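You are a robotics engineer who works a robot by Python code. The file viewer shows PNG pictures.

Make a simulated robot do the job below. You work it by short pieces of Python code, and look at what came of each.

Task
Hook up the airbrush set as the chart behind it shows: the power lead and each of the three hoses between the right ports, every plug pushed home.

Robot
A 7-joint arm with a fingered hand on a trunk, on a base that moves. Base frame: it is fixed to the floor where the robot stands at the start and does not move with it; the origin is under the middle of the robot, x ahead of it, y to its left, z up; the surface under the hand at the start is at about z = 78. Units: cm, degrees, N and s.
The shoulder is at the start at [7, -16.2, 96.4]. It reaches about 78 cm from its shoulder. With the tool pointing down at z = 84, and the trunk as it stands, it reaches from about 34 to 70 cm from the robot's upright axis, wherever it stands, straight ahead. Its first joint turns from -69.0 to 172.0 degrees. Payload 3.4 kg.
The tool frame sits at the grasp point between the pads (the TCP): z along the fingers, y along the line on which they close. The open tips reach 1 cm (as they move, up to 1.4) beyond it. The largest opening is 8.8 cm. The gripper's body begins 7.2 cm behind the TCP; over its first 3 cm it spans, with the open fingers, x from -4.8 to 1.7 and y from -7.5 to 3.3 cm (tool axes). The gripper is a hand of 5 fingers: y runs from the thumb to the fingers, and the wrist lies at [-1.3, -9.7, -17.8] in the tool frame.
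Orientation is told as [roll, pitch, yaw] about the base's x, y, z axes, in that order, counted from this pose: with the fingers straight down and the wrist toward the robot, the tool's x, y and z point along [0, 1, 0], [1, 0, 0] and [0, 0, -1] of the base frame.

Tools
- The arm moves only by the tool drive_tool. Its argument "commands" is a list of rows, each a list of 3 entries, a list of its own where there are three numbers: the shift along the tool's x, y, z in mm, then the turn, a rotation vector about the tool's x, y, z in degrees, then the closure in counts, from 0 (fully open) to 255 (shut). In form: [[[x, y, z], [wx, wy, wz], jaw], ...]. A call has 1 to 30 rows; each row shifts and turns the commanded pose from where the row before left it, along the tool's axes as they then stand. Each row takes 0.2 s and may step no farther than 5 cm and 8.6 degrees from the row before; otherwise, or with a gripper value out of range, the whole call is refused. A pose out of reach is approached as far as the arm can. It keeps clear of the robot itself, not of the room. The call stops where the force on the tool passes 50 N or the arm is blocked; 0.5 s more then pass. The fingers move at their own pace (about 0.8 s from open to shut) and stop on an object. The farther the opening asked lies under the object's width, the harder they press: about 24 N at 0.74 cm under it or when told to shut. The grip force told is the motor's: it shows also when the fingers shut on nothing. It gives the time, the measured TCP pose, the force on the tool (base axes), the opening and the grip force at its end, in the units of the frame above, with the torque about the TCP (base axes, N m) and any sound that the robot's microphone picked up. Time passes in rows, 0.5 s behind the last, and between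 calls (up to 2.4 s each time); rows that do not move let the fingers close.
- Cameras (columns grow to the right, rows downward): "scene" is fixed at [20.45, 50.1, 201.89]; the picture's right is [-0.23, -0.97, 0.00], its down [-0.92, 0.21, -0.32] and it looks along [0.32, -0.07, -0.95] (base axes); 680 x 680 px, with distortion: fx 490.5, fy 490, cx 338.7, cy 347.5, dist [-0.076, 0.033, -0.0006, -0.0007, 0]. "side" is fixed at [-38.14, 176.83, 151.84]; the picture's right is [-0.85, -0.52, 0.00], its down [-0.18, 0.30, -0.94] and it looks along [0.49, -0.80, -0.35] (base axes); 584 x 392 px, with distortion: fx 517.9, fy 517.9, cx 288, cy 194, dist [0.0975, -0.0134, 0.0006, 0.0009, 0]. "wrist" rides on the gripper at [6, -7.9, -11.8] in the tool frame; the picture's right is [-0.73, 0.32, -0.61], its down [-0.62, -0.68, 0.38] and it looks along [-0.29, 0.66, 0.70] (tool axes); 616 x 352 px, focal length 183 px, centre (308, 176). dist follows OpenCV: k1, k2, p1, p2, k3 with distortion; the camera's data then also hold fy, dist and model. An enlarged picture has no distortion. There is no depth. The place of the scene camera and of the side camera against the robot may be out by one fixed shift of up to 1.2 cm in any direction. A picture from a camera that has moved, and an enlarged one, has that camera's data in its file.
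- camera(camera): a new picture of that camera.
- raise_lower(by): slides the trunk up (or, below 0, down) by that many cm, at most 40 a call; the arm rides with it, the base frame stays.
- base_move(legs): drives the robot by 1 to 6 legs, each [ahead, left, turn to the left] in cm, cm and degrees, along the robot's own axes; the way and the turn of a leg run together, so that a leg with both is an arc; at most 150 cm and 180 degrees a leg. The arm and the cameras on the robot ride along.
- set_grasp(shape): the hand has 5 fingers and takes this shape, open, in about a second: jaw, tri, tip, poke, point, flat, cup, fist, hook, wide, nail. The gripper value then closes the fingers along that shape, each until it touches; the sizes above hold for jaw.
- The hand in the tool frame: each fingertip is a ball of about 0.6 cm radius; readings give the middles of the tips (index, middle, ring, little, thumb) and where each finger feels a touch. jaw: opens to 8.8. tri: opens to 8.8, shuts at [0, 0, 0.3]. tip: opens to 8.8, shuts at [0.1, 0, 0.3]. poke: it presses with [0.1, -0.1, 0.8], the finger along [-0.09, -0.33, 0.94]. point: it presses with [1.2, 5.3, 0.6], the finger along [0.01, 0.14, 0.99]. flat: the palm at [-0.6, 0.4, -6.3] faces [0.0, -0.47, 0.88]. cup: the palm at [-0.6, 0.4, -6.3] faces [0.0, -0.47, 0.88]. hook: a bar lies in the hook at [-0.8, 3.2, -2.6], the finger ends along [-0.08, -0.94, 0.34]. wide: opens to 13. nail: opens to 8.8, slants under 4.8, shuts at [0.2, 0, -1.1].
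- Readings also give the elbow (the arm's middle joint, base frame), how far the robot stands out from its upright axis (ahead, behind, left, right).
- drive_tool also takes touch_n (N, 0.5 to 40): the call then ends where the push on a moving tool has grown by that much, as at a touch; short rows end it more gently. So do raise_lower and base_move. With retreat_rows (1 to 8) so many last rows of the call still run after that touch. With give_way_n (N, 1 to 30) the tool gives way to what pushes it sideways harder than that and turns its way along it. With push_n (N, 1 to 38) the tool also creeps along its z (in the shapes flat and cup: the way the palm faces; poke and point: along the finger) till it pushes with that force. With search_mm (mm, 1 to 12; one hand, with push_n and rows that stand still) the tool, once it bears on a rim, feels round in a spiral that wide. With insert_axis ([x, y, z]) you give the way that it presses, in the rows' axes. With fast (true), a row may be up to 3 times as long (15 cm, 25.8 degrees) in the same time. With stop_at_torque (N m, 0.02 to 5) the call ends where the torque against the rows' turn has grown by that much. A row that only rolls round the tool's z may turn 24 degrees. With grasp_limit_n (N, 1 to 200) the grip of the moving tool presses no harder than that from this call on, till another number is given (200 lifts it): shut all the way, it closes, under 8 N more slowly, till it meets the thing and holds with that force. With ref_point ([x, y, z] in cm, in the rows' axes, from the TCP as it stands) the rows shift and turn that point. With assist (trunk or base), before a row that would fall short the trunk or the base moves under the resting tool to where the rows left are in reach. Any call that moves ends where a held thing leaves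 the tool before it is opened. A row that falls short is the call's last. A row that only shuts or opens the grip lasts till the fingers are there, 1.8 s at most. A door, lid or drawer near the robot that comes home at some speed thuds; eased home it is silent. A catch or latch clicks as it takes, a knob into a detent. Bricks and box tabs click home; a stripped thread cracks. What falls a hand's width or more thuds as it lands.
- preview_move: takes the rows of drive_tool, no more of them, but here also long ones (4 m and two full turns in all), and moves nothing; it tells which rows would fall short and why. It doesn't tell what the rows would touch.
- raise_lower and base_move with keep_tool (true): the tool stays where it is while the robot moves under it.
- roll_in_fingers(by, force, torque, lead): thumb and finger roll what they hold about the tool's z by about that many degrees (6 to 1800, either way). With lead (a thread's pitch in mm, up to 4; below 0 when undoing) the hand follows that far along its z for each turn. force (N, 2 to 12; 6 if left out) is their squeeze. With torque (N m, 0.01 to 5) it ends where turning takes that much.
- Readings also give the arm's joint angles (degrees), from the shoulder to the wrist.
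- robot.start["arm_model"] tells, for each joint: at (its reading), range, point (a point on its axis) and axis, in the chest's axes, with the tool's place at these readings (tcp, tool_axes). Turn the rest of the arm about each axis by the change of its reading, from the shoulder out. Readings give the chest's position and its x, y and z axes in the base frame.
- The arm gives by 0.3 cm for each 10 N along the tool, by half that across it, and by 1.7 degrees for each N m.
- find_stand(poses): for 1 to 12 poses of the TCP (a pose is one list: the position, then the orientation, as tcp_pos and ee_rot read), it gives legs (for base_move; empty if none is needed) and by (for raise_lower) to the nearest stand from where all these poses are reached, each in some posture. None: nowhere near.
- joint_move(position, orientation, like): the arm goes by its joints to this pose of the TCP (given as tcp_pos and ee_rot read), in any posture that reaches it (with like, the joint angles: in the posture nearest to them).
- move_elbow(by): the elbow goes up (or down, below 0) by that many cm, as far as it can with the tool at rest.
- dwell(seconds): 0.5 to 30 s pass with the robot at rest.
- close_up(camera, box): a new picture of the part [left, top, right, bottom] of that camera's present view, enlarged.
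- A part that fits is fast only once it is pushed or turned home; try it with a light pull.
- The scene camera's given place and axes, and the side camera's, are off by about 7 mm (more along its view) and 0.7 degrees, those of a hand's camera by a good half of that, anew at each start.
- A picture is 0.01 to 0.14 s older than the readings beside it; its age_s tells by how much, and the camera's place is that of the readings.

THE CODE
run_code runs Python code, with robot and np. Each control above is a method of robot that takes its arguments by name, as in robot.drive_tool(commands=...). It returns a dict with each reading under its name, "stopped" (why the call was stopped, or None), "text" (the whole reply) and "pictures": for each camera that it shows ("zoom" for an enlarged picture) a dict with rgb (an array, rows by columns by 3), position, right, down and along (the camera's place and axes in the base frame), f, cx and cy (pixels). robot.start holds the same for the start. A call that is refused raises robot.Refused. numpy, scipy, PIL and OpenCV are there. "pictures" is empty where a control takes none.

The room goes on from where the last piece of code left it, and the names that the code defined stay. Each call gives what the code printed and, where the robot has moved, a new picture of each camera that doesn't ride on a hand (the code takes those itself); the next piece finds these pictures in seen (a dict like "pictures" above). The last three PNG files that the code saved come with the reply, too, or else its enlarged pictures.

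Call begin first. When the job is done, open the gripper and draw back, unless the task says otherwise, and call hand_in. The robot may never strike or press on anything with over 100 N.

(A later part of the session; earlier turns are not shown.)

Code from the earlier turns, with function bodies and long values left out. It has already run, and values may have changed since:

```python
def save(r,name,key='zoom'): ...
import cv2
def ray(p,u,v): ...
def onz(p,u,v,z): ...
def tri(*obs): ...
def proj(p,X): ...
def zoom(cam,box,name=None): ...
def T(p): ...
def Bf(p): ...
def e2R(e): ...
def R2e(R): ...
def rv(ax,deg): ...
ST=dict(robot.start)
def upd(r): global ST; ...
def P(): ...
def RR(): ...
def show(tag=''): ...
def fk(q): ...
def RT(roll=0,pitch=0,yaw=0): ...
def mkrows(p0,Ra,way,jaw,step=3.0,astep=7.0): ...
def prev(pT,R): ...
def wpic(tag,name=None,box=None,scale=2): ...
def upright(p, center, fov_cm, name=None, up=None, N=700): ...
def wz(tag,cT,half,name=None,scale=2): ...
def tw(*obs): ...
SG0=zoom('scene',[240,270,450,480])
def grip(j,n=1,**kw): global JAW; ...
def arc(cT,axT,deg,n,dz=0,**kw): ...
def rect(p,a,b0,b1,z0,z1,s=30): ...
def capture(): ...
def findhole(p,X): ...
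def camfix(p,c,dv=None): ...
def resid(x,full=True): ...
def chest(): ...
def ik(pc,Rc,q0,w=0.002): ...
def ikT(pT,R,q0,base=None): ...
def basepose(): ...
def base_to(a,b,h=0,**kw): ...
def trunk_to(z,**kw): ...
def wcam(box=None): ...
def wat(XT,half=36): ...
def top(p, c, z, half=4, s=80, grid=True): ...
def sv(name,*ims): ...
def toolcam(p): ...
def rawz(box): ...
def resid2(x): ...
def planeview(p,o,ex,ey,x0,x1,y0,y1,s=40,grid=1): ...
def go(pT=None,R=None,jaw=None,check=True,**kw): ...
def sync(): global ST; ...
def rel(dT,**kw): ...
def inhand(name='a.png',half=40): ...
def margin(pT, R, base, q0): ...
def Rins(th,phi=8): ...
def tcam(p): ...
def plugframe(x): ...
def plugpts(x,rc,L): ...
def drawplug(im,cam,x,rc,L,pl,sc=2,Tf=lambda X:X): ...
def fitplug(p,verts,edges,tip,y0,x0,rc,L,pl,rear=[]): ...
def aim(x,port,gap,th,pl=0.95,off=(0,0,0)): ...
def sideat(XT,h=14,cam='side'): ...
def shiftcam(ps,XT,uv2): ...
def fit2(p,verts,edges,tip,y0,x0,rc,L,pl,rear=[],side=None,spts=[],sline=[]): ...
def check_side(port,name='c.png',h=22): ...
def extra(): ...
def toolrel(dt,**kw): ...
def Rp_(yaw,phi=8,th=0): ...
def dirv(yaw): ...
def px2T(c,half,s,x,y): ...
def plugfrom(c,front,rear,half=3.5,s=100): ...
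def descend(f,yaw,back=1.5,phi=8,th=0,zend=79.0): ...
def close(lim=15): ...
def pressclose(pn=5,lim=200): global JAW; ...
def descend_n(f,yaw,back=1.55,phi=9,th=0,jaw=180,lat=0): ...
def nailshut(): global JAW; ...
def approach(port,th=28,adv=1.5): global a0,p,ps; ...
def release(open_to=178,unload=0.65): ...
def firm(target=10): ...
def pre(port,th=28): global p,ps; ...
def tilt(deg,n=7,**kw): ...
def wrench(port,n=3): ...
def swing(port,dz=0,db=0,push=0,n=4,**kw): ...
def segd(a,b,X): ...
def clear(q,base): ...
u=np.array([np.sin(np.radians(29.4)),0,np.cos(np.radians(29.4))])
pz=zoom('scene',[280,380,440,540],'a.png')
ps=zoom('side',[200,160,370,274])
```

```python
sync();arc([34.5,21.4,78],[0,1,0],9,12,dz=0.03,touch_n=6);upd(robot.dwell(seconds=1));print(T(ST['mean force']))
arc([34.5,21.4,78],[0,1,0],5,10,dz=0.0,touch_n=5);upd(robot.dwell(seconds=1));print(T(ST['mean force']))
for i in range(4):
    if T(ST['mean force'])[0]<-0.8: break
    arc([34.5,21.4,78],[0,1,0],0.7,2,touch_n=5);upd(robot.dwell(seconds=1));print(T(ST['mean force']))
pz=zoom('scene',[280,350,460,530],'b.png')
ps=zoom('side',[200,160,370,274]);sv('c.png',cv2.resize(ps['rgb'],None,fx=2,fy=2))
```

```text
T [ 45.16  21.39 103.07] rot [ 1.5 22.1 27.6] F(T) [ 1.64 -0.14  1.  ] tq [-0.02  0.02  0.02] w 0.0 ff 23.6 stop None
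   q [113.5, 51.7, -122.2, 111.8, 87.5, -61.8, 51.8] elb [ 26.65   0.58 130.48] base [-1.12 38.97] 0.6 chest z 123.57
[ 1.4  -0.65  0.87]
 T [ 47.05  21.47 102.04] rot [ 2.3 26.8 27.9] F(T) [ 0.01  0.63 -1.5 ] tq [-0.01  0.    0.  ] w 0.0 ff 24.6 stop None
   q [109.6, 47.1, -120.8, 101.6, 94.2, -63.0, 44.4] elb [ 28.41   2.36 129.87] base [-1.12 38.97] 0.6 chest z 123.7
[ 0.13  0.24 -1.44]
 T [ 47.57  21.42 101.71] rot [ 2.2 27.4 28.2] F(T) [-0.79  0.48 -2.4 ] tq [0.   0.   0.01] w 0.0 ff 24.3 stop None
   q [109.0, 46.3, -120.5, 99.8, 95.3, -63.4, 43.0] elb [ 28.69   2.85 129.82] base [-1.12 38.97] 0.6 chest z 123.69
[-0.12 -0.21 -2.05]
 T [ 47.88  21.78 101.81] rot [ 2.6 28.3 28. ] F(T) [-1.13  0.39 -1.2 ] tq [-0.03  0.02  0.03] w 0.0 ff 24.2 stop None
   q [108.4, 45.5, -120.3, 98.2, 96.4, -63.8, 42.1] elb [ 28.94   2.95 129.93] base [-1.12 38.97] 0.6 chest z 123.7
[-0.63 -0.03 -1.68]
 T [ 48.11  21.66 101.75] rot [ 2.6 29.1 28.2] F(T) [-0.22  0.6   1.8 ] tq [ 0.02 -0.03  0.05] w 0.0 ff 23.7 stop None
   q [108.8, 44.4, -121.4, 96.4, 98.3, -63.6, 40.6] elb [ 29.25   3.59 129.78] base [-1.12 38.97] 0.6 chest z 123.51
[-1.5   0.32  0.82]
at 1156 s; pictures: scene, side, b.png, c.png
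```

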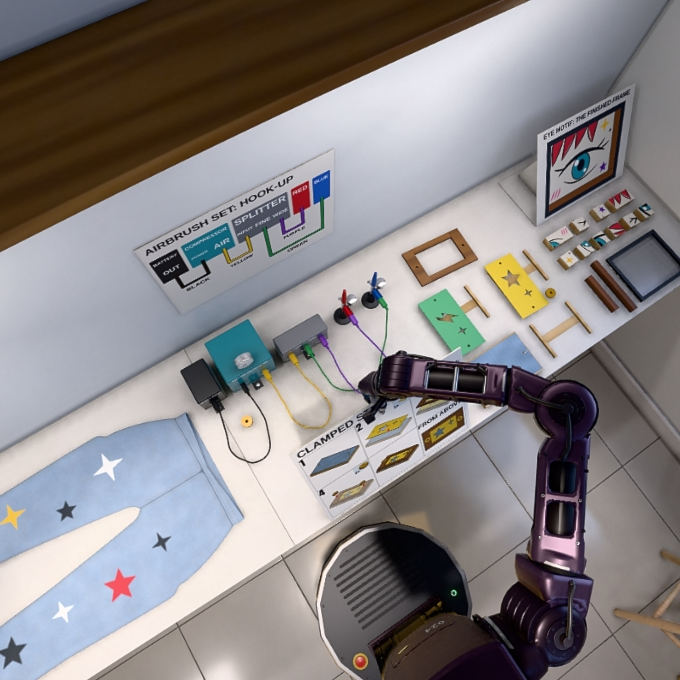

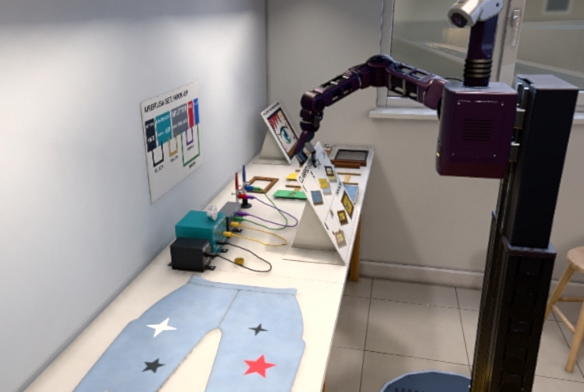

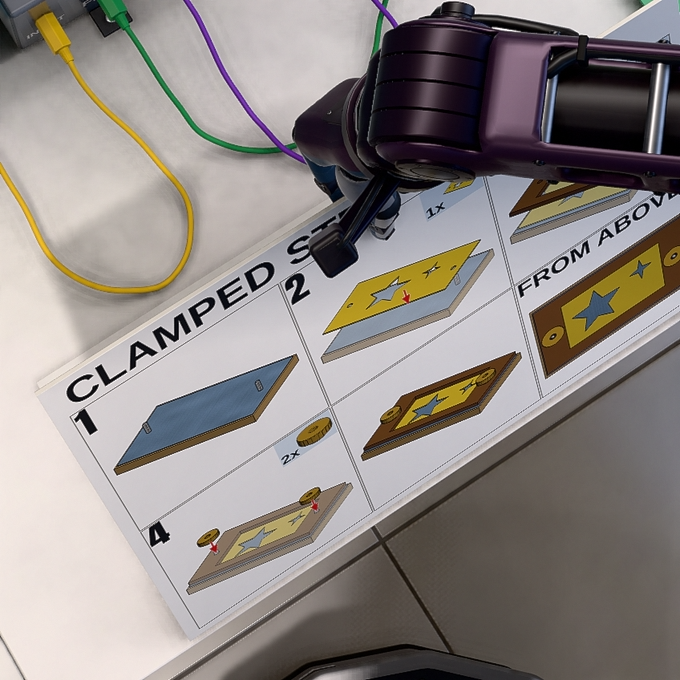

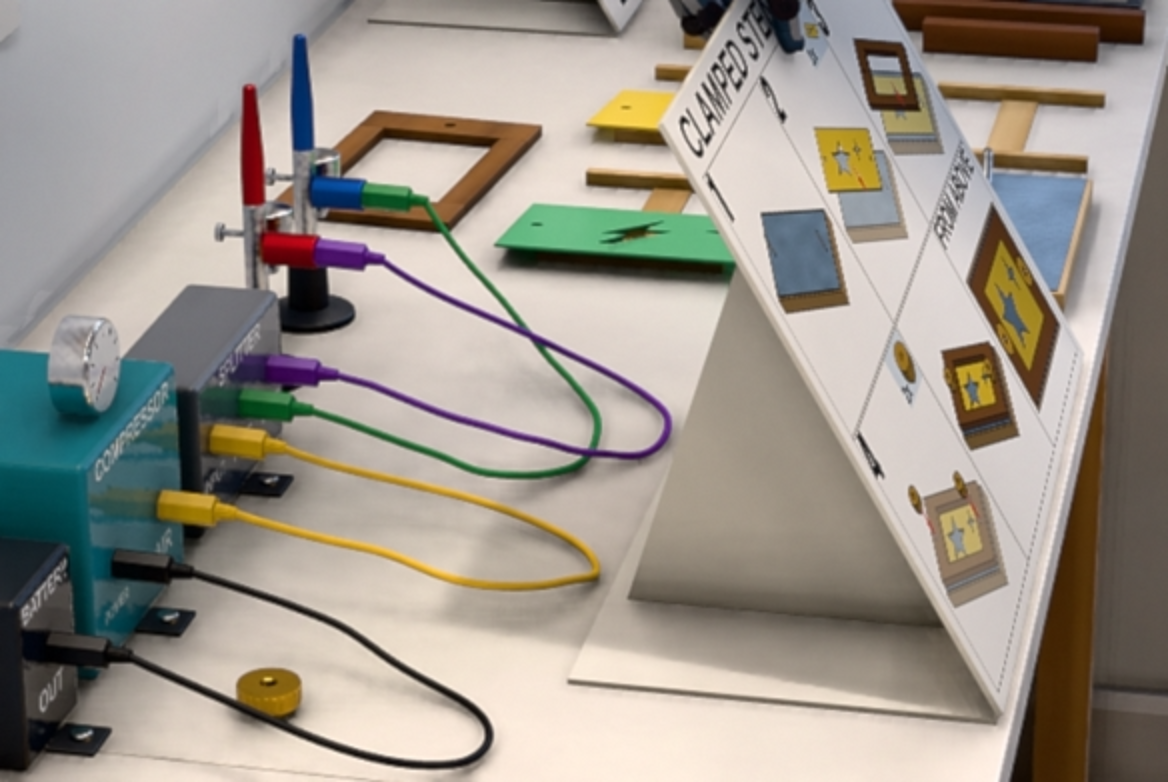

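```python
rel([-0.1,0,0.03],step=0.1)
grip(235,2);grip(220,2);grip(200,2);grip(165,2);grip(110,2)
sync();rel(5.5*u,step=0.6,touch_n=3)
rel([0,0,3],step=1)
pz=zoom('scene',[260,310,500,550],'b.png')
base_to(-12,36,0)
go([36,21.7,106],RT(0,0,0),jaw=0,step=1.5,astep=4,touch_n=4)
trunk_to(115,keep_tool=True)
print(prev(np.array([28,21.7,81.]),RT(0,0,0)))
pz=zoom('scene',[260,310,500,550],'a.png')
```

```text
T [ 48.1   21.62 101.73] rot [ 2.6 29.  28.1] F(T) [-0.44  0.57  1.2 ] tq [-0.01  0.   -0.01] w 0.0 ff 24.5 stop None
   q [108.9, 44.5, -121.4, 96.5, 98.2, -63.6, 40.7] elb [ 29.64   3.28 130.08] base [-1.12 38.97] 0.6 chest z 123.51
 T [ 48.16  21.65 101.78] rot [ 2.6 29.  28.1] F(T) [ 0.1   0.28 -0.1 ] tq [-0.02 -0.02  0.  ] w 0.67 ff 0.1 stop None
   q [108.9, 44.4, -121.3, 96.4, 98.2, -63.7, 40.7] elb [ 29.28   3.58 129.81] base [-1.12 38.97] 0.6 chest z 123.51
   mean force: [-0.19, -0.2, -0.15]
   fingertips: [[0.48, 0.86, 0.3], [-0.97, 0.81, 0.27], [-2.2, 0.98, 0.02], [-3.61, 1.14, -0.95], [-0.04, -0.98, 0.16]]
 T [ 48.16  21.64 101.77] rot [ 2.6 29.  28.1] F(T) [-0.25 -0.12  0.3 ] tq [-0.01  0.    0.01] w 1.24 ff 0.1 stop None
   q [108.9, 44.4, -121.3, 96.4, 98.2, -63.7, 40.7] elb [ 29.28   3.58 129.81] base [-1.12 38.97] 0.6 chest z 123.51
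   mean force: [-0.04, -0.1, 0.13]
   fingertips: [[0.52, 1.26, 0.31], [-0.96, 1.19, 0.29], [-2.37, 1.15, 0.01], [-3.57, 1.45, -0.98], [0.02, -1.35, 0.18]]
 T [ 48.16  21.64 101.77] rot [ 2.6 29.  28.1] F(T) [-0.48 -0.47  0.1 ] tq [-0.02 -0.03  0.  ] w 1.92 ff 0.0 stop None
   q [108.9, 44.4, -121.3, 96.4, 98.2, -63.7, 40.7] elb [ 29.28   3.58 129.81] base [-1.12 38.97] 0.6 chest z 123.51
   mean force: [0.01, 0.01, 0.04]
   fingertips: [[0.47, 1.61, 0.32], [-1.0, 1.59, 0.22], [-2.23, 1.58, 0.05], [-3.58, 1.85, -1.02], [-0.04, -1.56, 0.19]]
 T [ 48.16  21.64 101.77] rot [ 2.6 29.  28.1] F(T) [-0.28  0.41 -1.2 ] tq [0.   0.   0.01] w 3.1 ff 0.1 stop None
   q [108.9, 44.4, -121.3, 96.4, 98.2, -63.7, 40.7] elb [ 29.28   3.58 129.81] base [-1.12 38.97] 0.6 chest z 123.51
   mean force: [0.28, 0.08, 0.0]
   fingertips: [[0.46, 2.2, 0.31], [-1.04, 2.21, 0.3], [-2.22, 2.21, 0.03], [-3.58, 2.48, -1.05], [0.03, -2.17, 0.18]]
 T [ 48.16  21.64 101.77] rot [ 2.6 29.  28.1] F(T) [ 0.03 -0.22 -0.7 ] tq [-0.04 -0.02  0.01] w 4.82 ff 0.1 stop None
   q [108.9, 44.4, -121.3, 96.4, 98.2, -63.7, 40.7] elb [ 29.28   3.58 129.81] base [-1.12 38.97] 0.6 chest z 123.51
   mean force: [-0.18, 0.29, 0.12]
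   fingertips: [[0.55, 3.14, 0.28], [-0.95, 3.05, 0.3], [-2.36, 3.05, -0.04], [-3.6, 3.33, -1.08], [0.04, -3.07, 0.22]]
 T [ 50.82  21.44 106.39] rot [ 2.6 29.2 28. ] F(T) [-0.76 -0.37  0.4 ] tq [ 0.04 -0.01 -0.01] w 4.82 ff 0.0 stop None
   q [111.1, 41.8, -117.4, 88.1, 103.6, -70.2, 34.5] elb [ 29.94   4.82 131.15] base [-1.12 38.97] 0.6 chest z 123.51
 T [ 50.59  21.5  109.32] rot [ 2.6 29.  28.1] F(T) [-0.   -0.32  0.6 ] tq [ 0.02  0.   -0.02] w 4.82 ff 0.0 stop None
   q [113.8, 41.9, -115.6, 87.6, 105.3, -74.0, 33.9] elb [ 29.37   4.59 132.27] base [-1.12 38.97] 0.6 chest z 123.51
base T [ 39.65  18.34 109.44] rot [ 2.5 29.  28.1] F(T) [-0.6   0.42  0.6 ] tq [ 0.    0.   -0.02] w 4.83 ff 0.0 stop None
   q [113.8, 41.8, -115.6, 87.6, 105.4, -74.1, 33.9] elb [ 18.75   1.69 132.52] base [-11.55  36.49] 0.4 chest z 123.54
 T [ 36.27  21.73 106.03] rot [ 0.1  0.  18.7] F(T) [ 0.66  0.09 -0.6 ] tq [-0.01 -0.01 -0.01] w 8.76 ff 0.0 stop None
   q [115.9, 50.3, -121.4, 126.7, 57.6, -64.5, 86.6] elb [ 15.54  -1.86 131.52] base [-11.56  36.48] 0.5 chest z 123.63
trunk T [ 36.09  21.71 106.08] rot [ 0.1  0.  18.8] F(T) [-0.85  0.61 -0.1 ] tq [ 0.03  0.02 -0.01] w 8.76 ff 0.0 stop None
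   q [127.7, 50.4, -117.2, 123.8, 74.7, -68.3, 76.8] elb [ 13.27  -1.77 127.26] base [-11.56  36.48] 0.5 chest z 115.08
every row is in reach
fingertips at the last pose, as now bent (base frame): [[24.0, 31.7, 80.7], [24.4, 30.3, 80.6], [25.0, 29.1, 80.9], [25.2, 27.8, 82.5], [14.7, 28.0, 80.8]]
at 1172 s; pictures: scene, side, b.png, a.png
```

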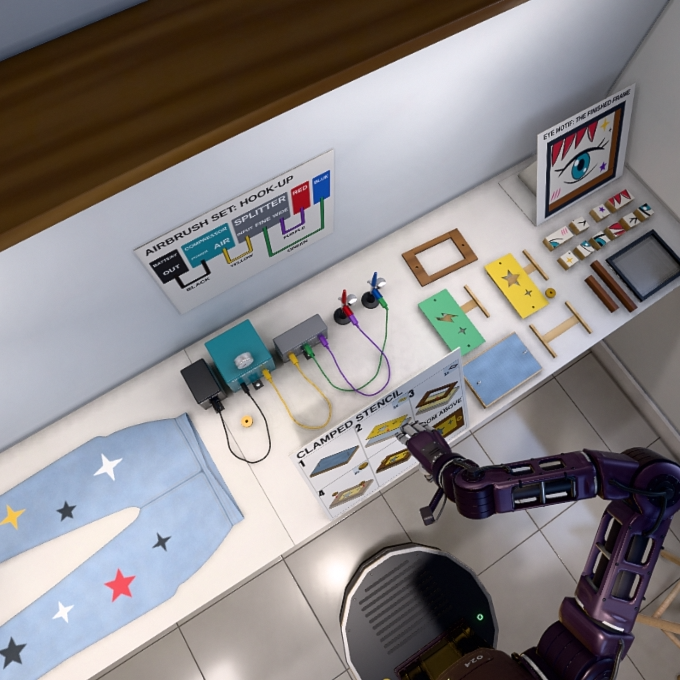

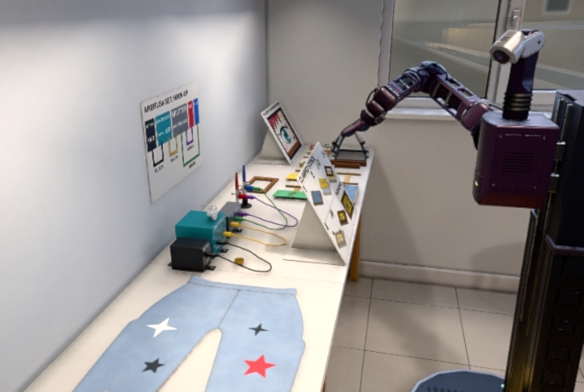

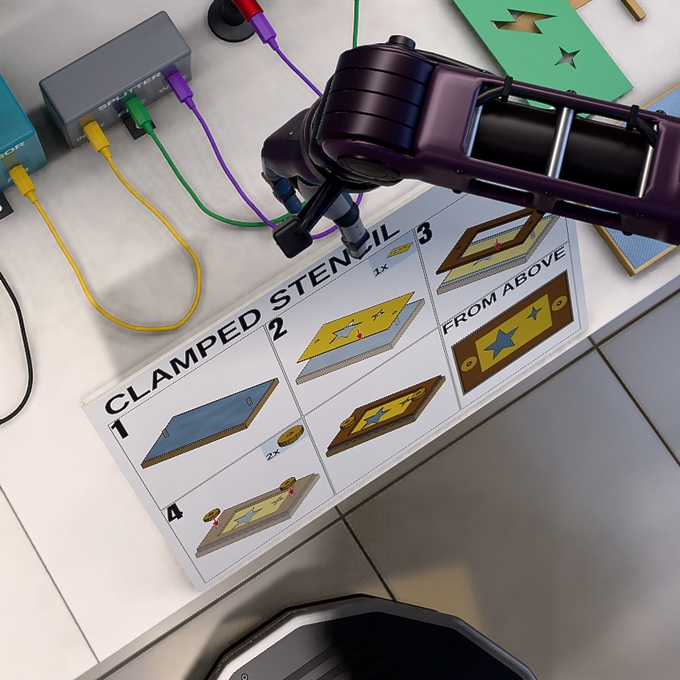

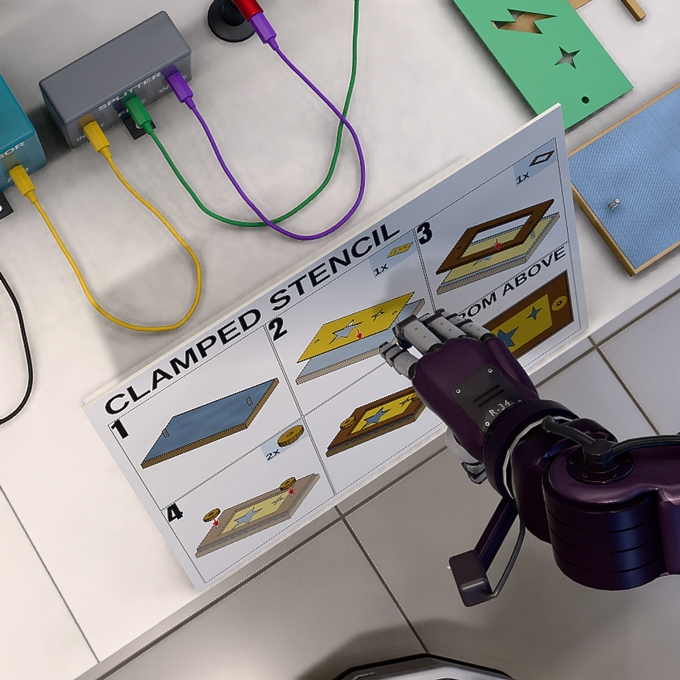

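```python
def sg(p,BL,BR,TL,TR):
    bl,br=T(onz(p,*BL,78.3)),T(onz(p,*BR,78.3));tl,tr=T(onz(p,*TL,104.4)),T(onz(p,*TR,104.4))
    print('BL',bl,'BR',br,'TL',tl,'TR',tr);print('front c',(bl+br)/2,'top c',(tl+tr)/2,'yaw',np.degrees(np.arctan2(tr[0]-tl[0],tl[1]-tr[1])))
sg(SG0,(226,645),(630,316),(62,423),(556,44));sg(pz,(196,592),(589,331),(82,405),(561,103))
sync();go([30,21.7,92],step=1.5,touch_n=4)
trunk_to(112,keep_tool=True)
go([28.5,21.7,81.5],step=1,touch_n=3)
rel([7,0,0],step=0.3,touch_n=6,hold=3);extra()
pz=zoom('scene',[240,290,500,550],'a.png')
ps=zoom('side',[200,150,385,274]);sv('c.png',cv2.resize(ps['rgb'],None,fx=2,fy=2))
```

```text
BL [48.24 41.23 78.3 ] BR [53.15 -0.29 78.3 ] TL [ 62.77  42.87 104.4 ] TR [ 67.96   1.29 104.4 ]
front c [50.69 20.47 78.3 ] top c [ 65.36  22.08 104.4 ] yaw 7.112861334807217
BL [35.4  43.48 78.3 ] BR [35.43  1.54 78.3 ] TL [ 50.24  43.17 104.4 ] TR [ 50.42   1.17 104.4 ]
front c [35.41 22.51 78.3 ] top c [ 50.33  22.17 104.4 ] yaw 0.24688485056637183
 T [30.03 21.59 92.19] rot [ 0.1  0.  18.8] F(T) [0.03 0.09 0.1 ] tq [ 0.02  0.   -0.01] w 8.76 ff 0.1 stop None
   q [110.6, 53.2, -126.6, 140.0, 42.8, -69.7, 99.9] elb [ 15.21  -3.08 119.98] base [-11.56  36.48] 0.5 chest z 114.48
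trunk T [30.   21.54 92.13] rot [ 0.1  0.  18.8] F(T) [0.26 0.76 0.  ] tq [0.   0.01 0.  ] w 8.76 ff 0.0 stop None
   q [115.0, 54.0, -125.3, 140.6, 48.5, -69.9, 97.3] elb [ 14.28  -3.49 119.11] base [-11.56  36.48] 0.5 chest z 112.26
 T [28.59 21.73 81.51] rot [ 0.1  0.  18.8] F(T) [0.76 0.37 0.1 ] tq [-0.03  0.01  0.  ] w 8.76 ff 0.1 stop None
   q [93.9, 50.7, -129.7, 136.5, 23.6, -70.6, 107.9] elb [ 16.82  -2.35 112.08] base [-11.56  36.48] 0.5 chest z 112.3
 T [35.48 21.8  81.44] rot [ 0.  -0.1 18.7] F(T) [-1.97 -0.49  1.1 ] tq [-0.03 -0.03 -0.01] w 8.7 ff 0.0 stop None
   q [94.0, 47.8, -124.1, 122.1, 32.4, -61.4, 98.6] elb [ 18.15  -0.63 112.  ] base [-11.56  36.48] 0.5 chest z 112.02
   mean force: [-1.6, -1.15, 1.09]
   fingertips: [[0.5, 4.67, 0.34], [-0.9, 4.98, 0.28], [-2.3, 4.94, 0.01], [-3.62, 4.81, -1.56], [0.03, -5.01, 0.15]]
   touch: [-, [-0.69, 5.57, 0.45], -, -, -]
at 1190 s; pictures: scene, side, a.png, c.png
```

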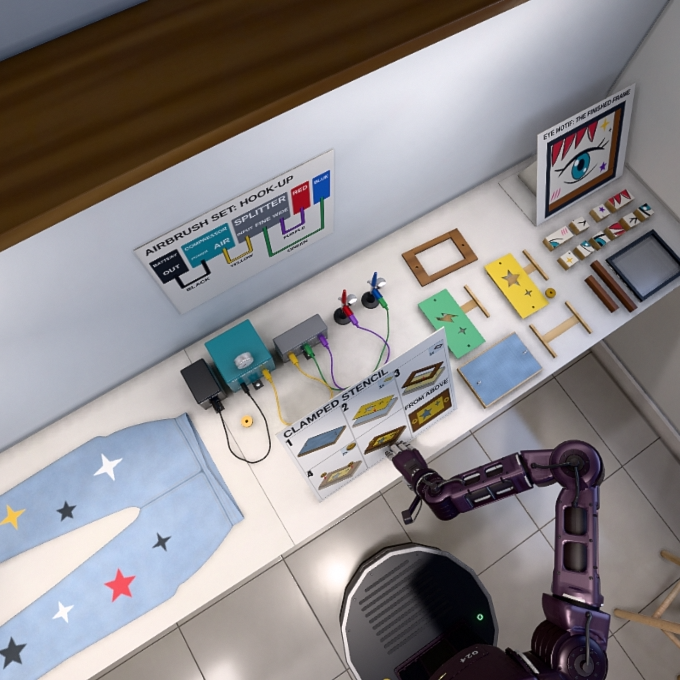

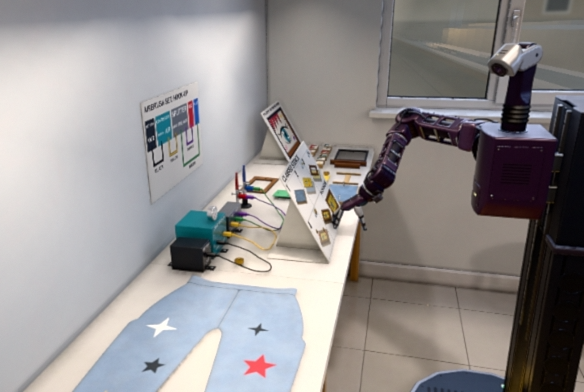

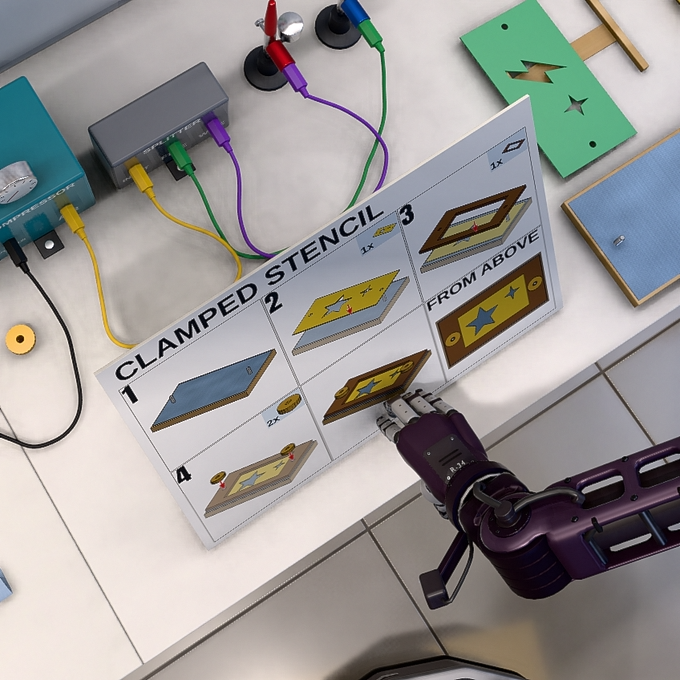

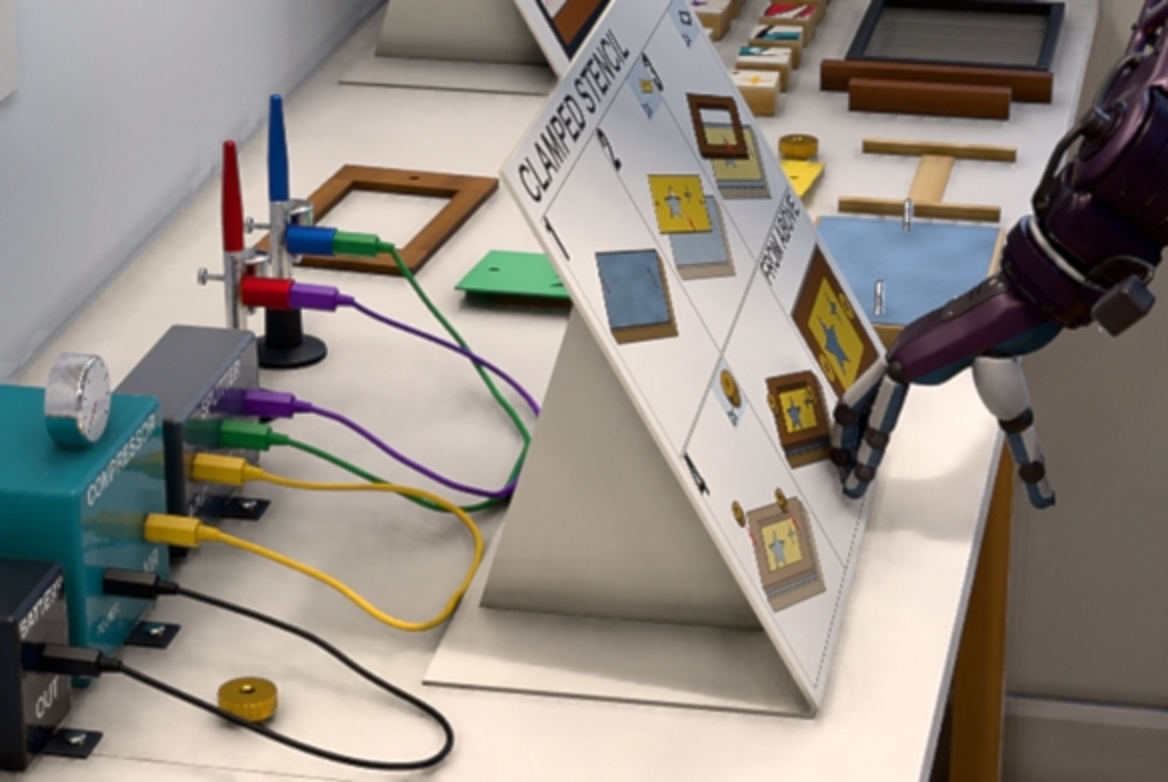

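```python
sg(pz,(208,549),(563,309),(95,374),(528,96))
rel([4.5,-0.3,0],step=0.25,touch_n=4,hold=3);extra()
pz=zoom('scene',[230,270,490,530],'a.png')
ps=zoom('side',[190,150,375,274]);sv('c.png',cv2.resize(ps['rgb'],None,fx=2,fy=2))
```

```text
BL [40.38 43.17 78.3 ] BR [41.06  1.41 78.3 ] TL [ 55.    43.34 104.4 ] TR [ 55.9    1.46 104.4 ]
front c [40.72 22.29 78.3 ] top c [ 55.45  22.4  104.4 ] yaw 1.228019908709174
 T [37.82 21.63 81.53] rot [ 0.  -0.2 18.7] F(T) [-1.33 -0.18  1.  ] tq [-0.02 -0.   -0.02] w 8.69 ff 0.0 stop stopped in row 11: the force on the tool changed by as much as was asked; the commanded pose now lies on the row's line, as far along as the tool got
   q [93.2, 45.8, -123.5, 116.1, 34.1, -57.8, 96.3] elb [ 19.05   0.11 112.61] base [-11.56  36.48] 0.5 chest z 112.78
   fingertips: [[0.5, 4.67, 0.34], [-0.94, 5.23, 0.29], [-2.3, 4.94, 0.01], [-3.62, 4.81, -1.56], [0.03, -5.01, 0.15]]
   touch: [-, [-0.91, 5.73, 0.54], -, -, -]
   stopped in row 11: the force on the tool changed by as much as was asked; the commanded pose now lies on the row's line, as far along as the tool got
at 1193 s; pictures: scene, side, a.png, c.png
```

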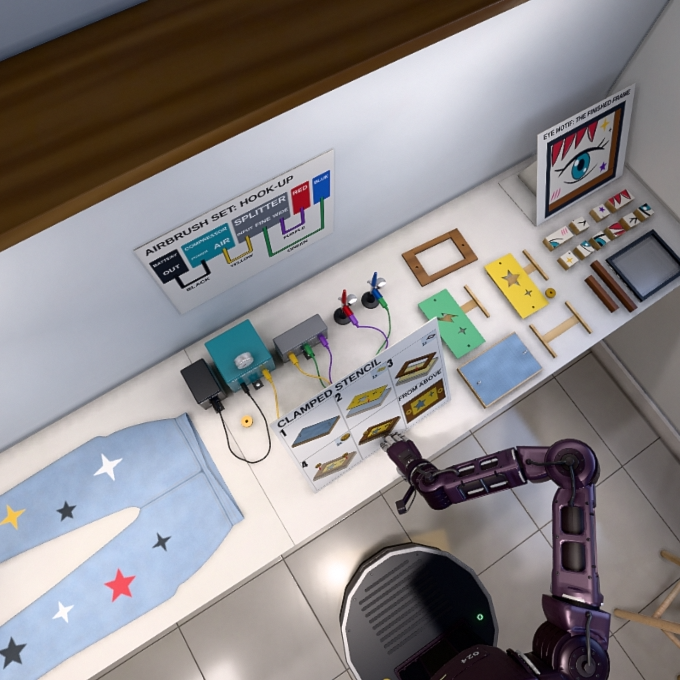

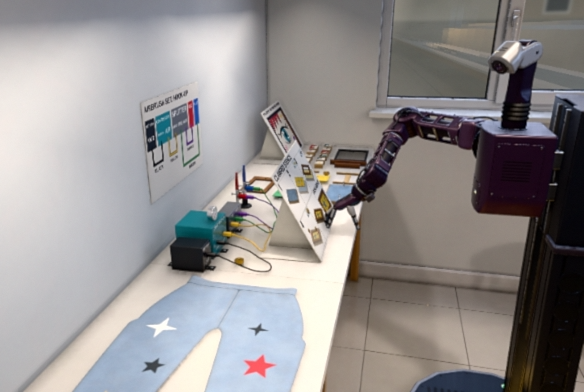

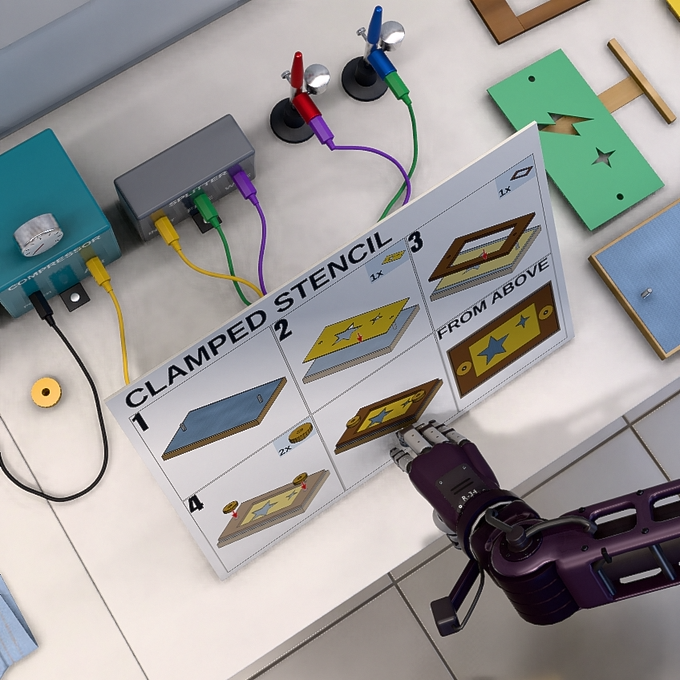

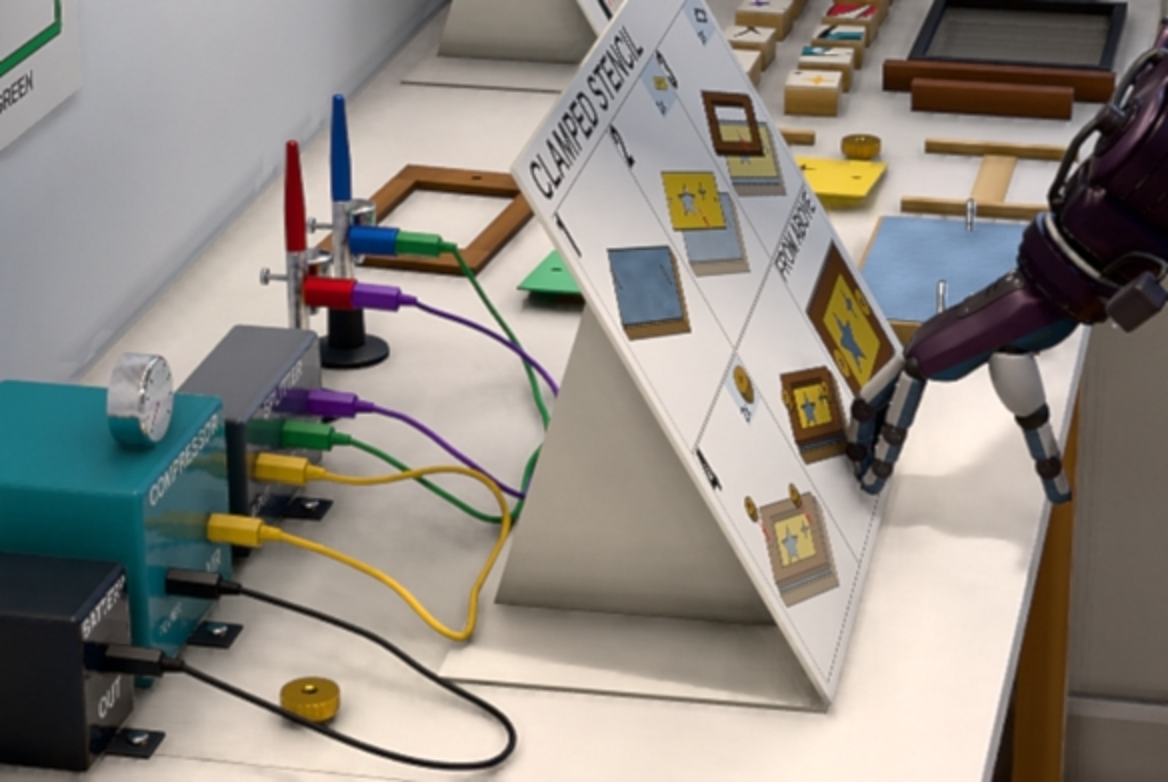

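```python
sg(pz,(222,579),(576,339),(106,401),(534,124))
rel([3,-0.2,0],step=0.2,touch_n=6,hold=3);extra()
pz=zoom('scene',[230,270,490,530],'a.png')
ps=zoom('side',[190,150,375,274]);sv('c.png',cv2.resize(ps['rgb'],None,fx=2,fy=2))
```

```text
BL [42.79 43.03 78.3 ] BR [43.68  1.22 78.3 ] TL [ 57.36  43.31 104.4 ] TR [ 58.59   1.66 104.4 ]
front c [43.24 22.13 78.3 ] top c [ 57.98  22.49 104.4 ] yaw 1.6940202711330135
 T [40.62 21.41 81.48] rot [ 0.  -0.2 18.8] F(T) [-3.48 -0.28  2.9 ] tq [-0.02 -0.13 -0.02] w 8.68 ff 0.0 stop None
   q [93.0, 43.7, -122.5, 109.1, 37.5, -53.9, 92.3] elb [ 19.51   0.59 112.63] base [-11.56  36.48] 0.5 chest z 112.71
   mean force: [-2.66, -1.24, 2.82]
   fingertips: [[0.49, 4.66, 0.36], [-0.83, 5.02, 0.27], [-2.3, 4.94, 0.01], [-3.62, 4.81, -1.56], [0.03, -5.01, 0.15]]
   touch: [-, [-0.76, 5.6, 0.4], -, -, -]
at 1197 s; pictures: scene, side, a.png, c.png
```

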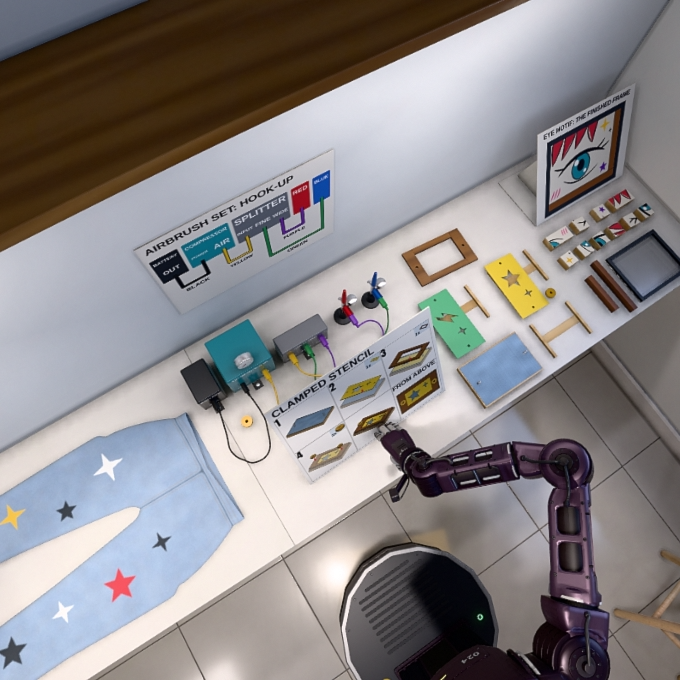

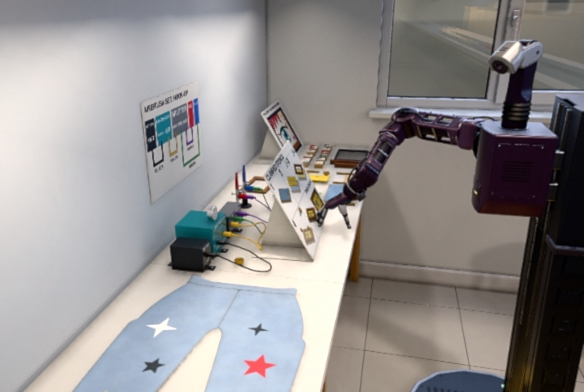

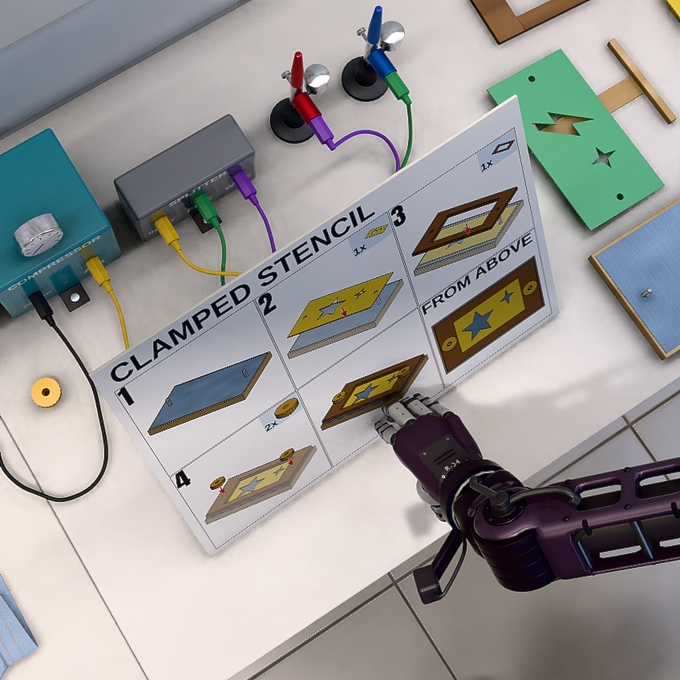

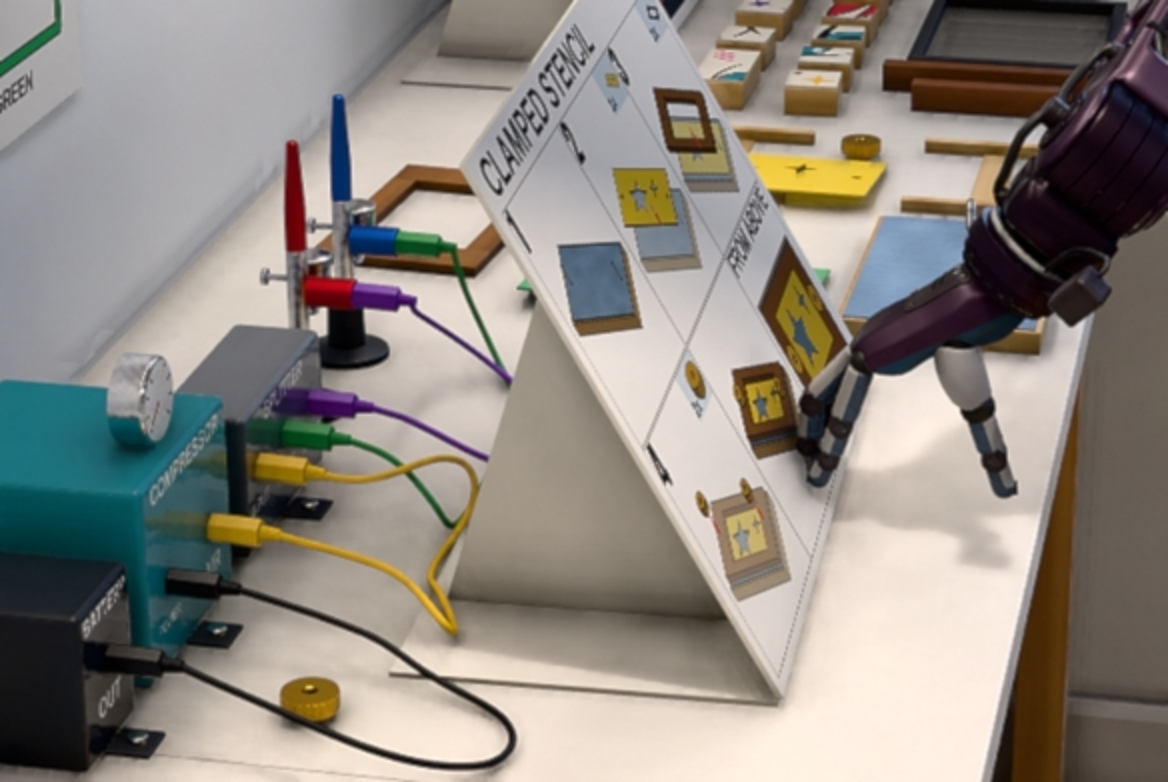

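```python
pz=zoom('scene',[230,270,490,530],'a.png')
ps=zoom('side',[190,150,375,274],'b.png')
show()
```

```text
 T [40.62 21.41 81.48] rot [ 0.  -0.2 18.8] F(T) [-3.48 -0.28  2.9 ] tq [-0.02 -0.13 -0.02] w 8.68 ff 0.0 stop None
   q [93.0, 43.7, -122.5, 109.1, 37.5, -53.9, 92.3] elb [ 19.51   0.59 112.63] base [-11.56  36.48] 0.5 chest z 112.71
at 1197 s; pictures: a.png, b.png
```

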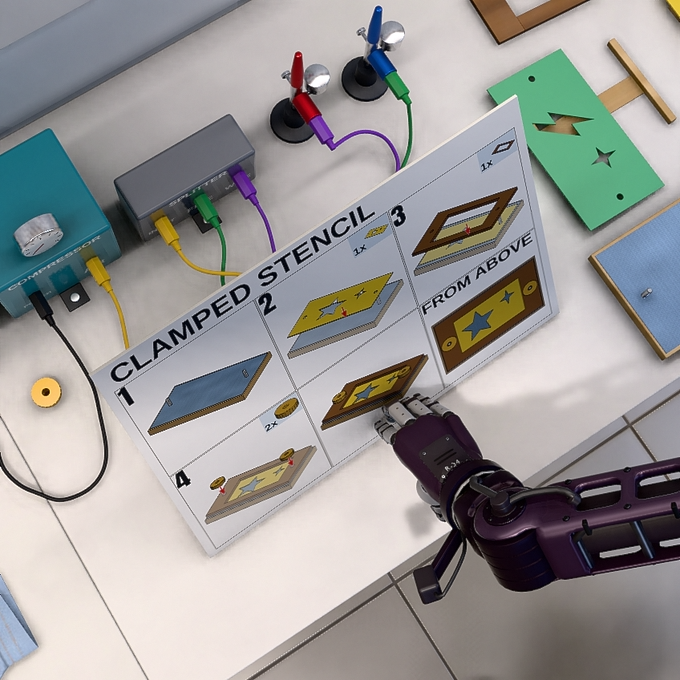

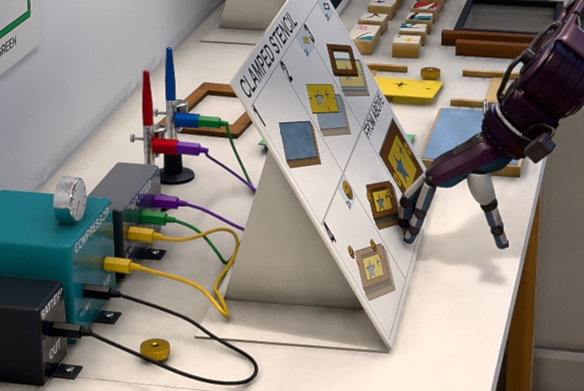

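```python
sg(pz,(211,558),(559,313),(91,373),(516,95))
rel([1.3,-0.1,0],step=0.2,touch_n=6,hold=3)
show()
pz=zoom('scene',[230,270,490,530],'a.png')
ps=zoom('side',[190,150,375,274],'b.png')
```

```text
BL [44.97 42.93 78.3 ] BR [46.74  1.08 78.3 ] TL [ 59.89  43.23 104.4 ] TR [ 61.54   1.41 104.4 ]
front c [45.85 22.01 78.3 ] top c [ 60.71  22.32 104.4 ] yaw 2.253173069885632
 T [41.99 21.49 81.39] rot [ 0.  -0.2 18.8] F(T) [-3.14 -0.82  3.6 ] tq [-0.01 -0.19 -0.04] w 8.7 ff 0.0 stop None
   q [92.8, 42.5, -122.1, 105.7, 39.3, -52.1, 90.4] elb [ 20.07   1.29 112.42] base [-11.56  36.48] 0.5 chest z 112.71
 T [41.99 21.49 81.39] rot [ 0.  -0.2 18.8] F(T) [-3.14 -0.82  3.6 ] tq [-0.01 -0.19 -0.04] w 8.7 ff 0.0 stop None
   q [92.8, 42.5, -122.1, 105.7, 39.3, -52.1, 90.4] elb [ 20.07   1.29 112.42] base [-11.56  36.48] 0.5 chest z 112.71
at 1199 s; pictures: scene, side, a.png, b.png
```

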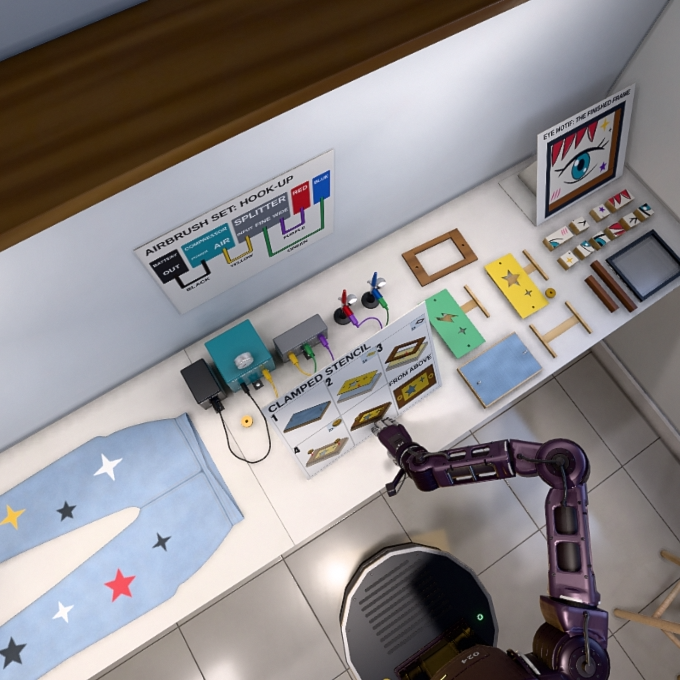

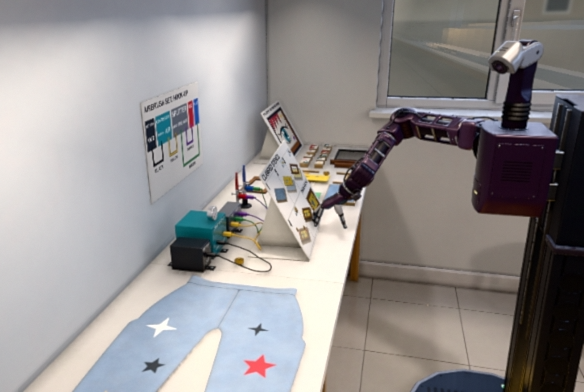

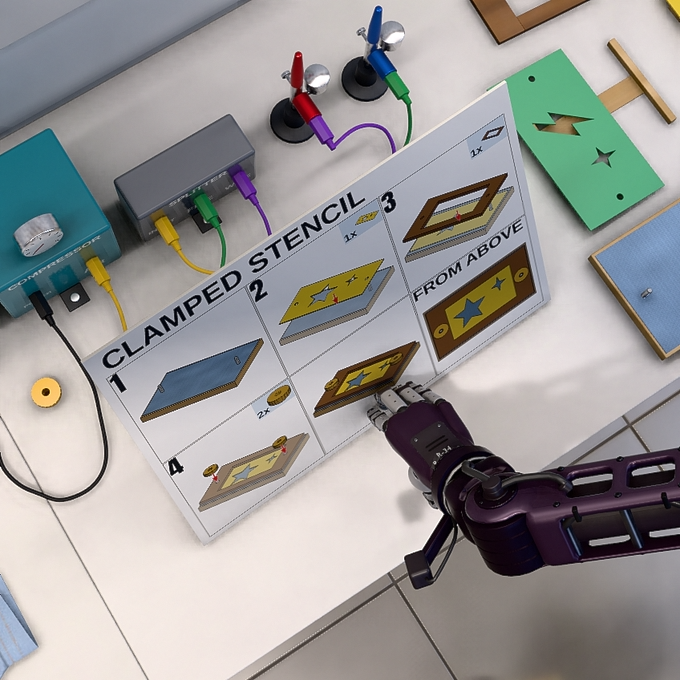

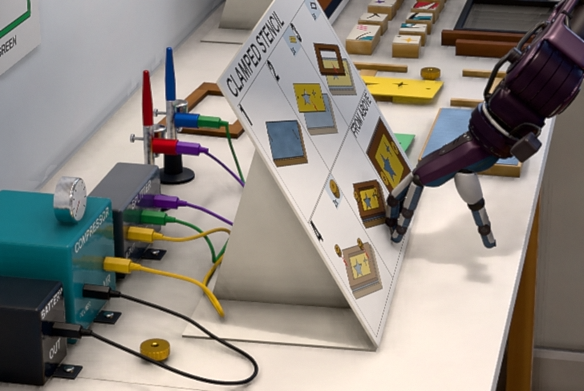

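```python
sg(pz,(203,544),(551,300),(81,360),(506,82))
rel([1.3,-0.1,0],step=0.2,touch_n=6,hold=3)
pz=zoom('scene',[230,270,490,530],'a.png')
ps=zoom('side',[190,150,375,274],'b.png')
ps2=zoom('side',[205,180,305,247],'c.png')
```

```text
BL [46.47 42.91 78.3 ] BR [48.25  0.97 78.3 ] TL [ 61.2   43.39 104.4 ] TR [ 62.96   1.43 104.4 ]
front c [47.36 21.94 78.3 ] top c [ 62.08  22.41 104.4 ] yaw 2.393306865570679
 T [43.43 21.35 81.56] rot [ 0.  -0.2 18.8] F(T) [-2.19 -0.52  2.7 ] tq [-0.01 -0.19 -0.01] w 8.66 ff 0.0 stop None
   q [91.2, 41.0, -121.5, 101.2, 39.9, -49.9, 88.8] elb [ 20.39   1.86 112.75] base [-11.56  36.48] 0.5 chest z 113.65
at 1202 s; pictures: scene, side, a.png, b.png, c.png
```

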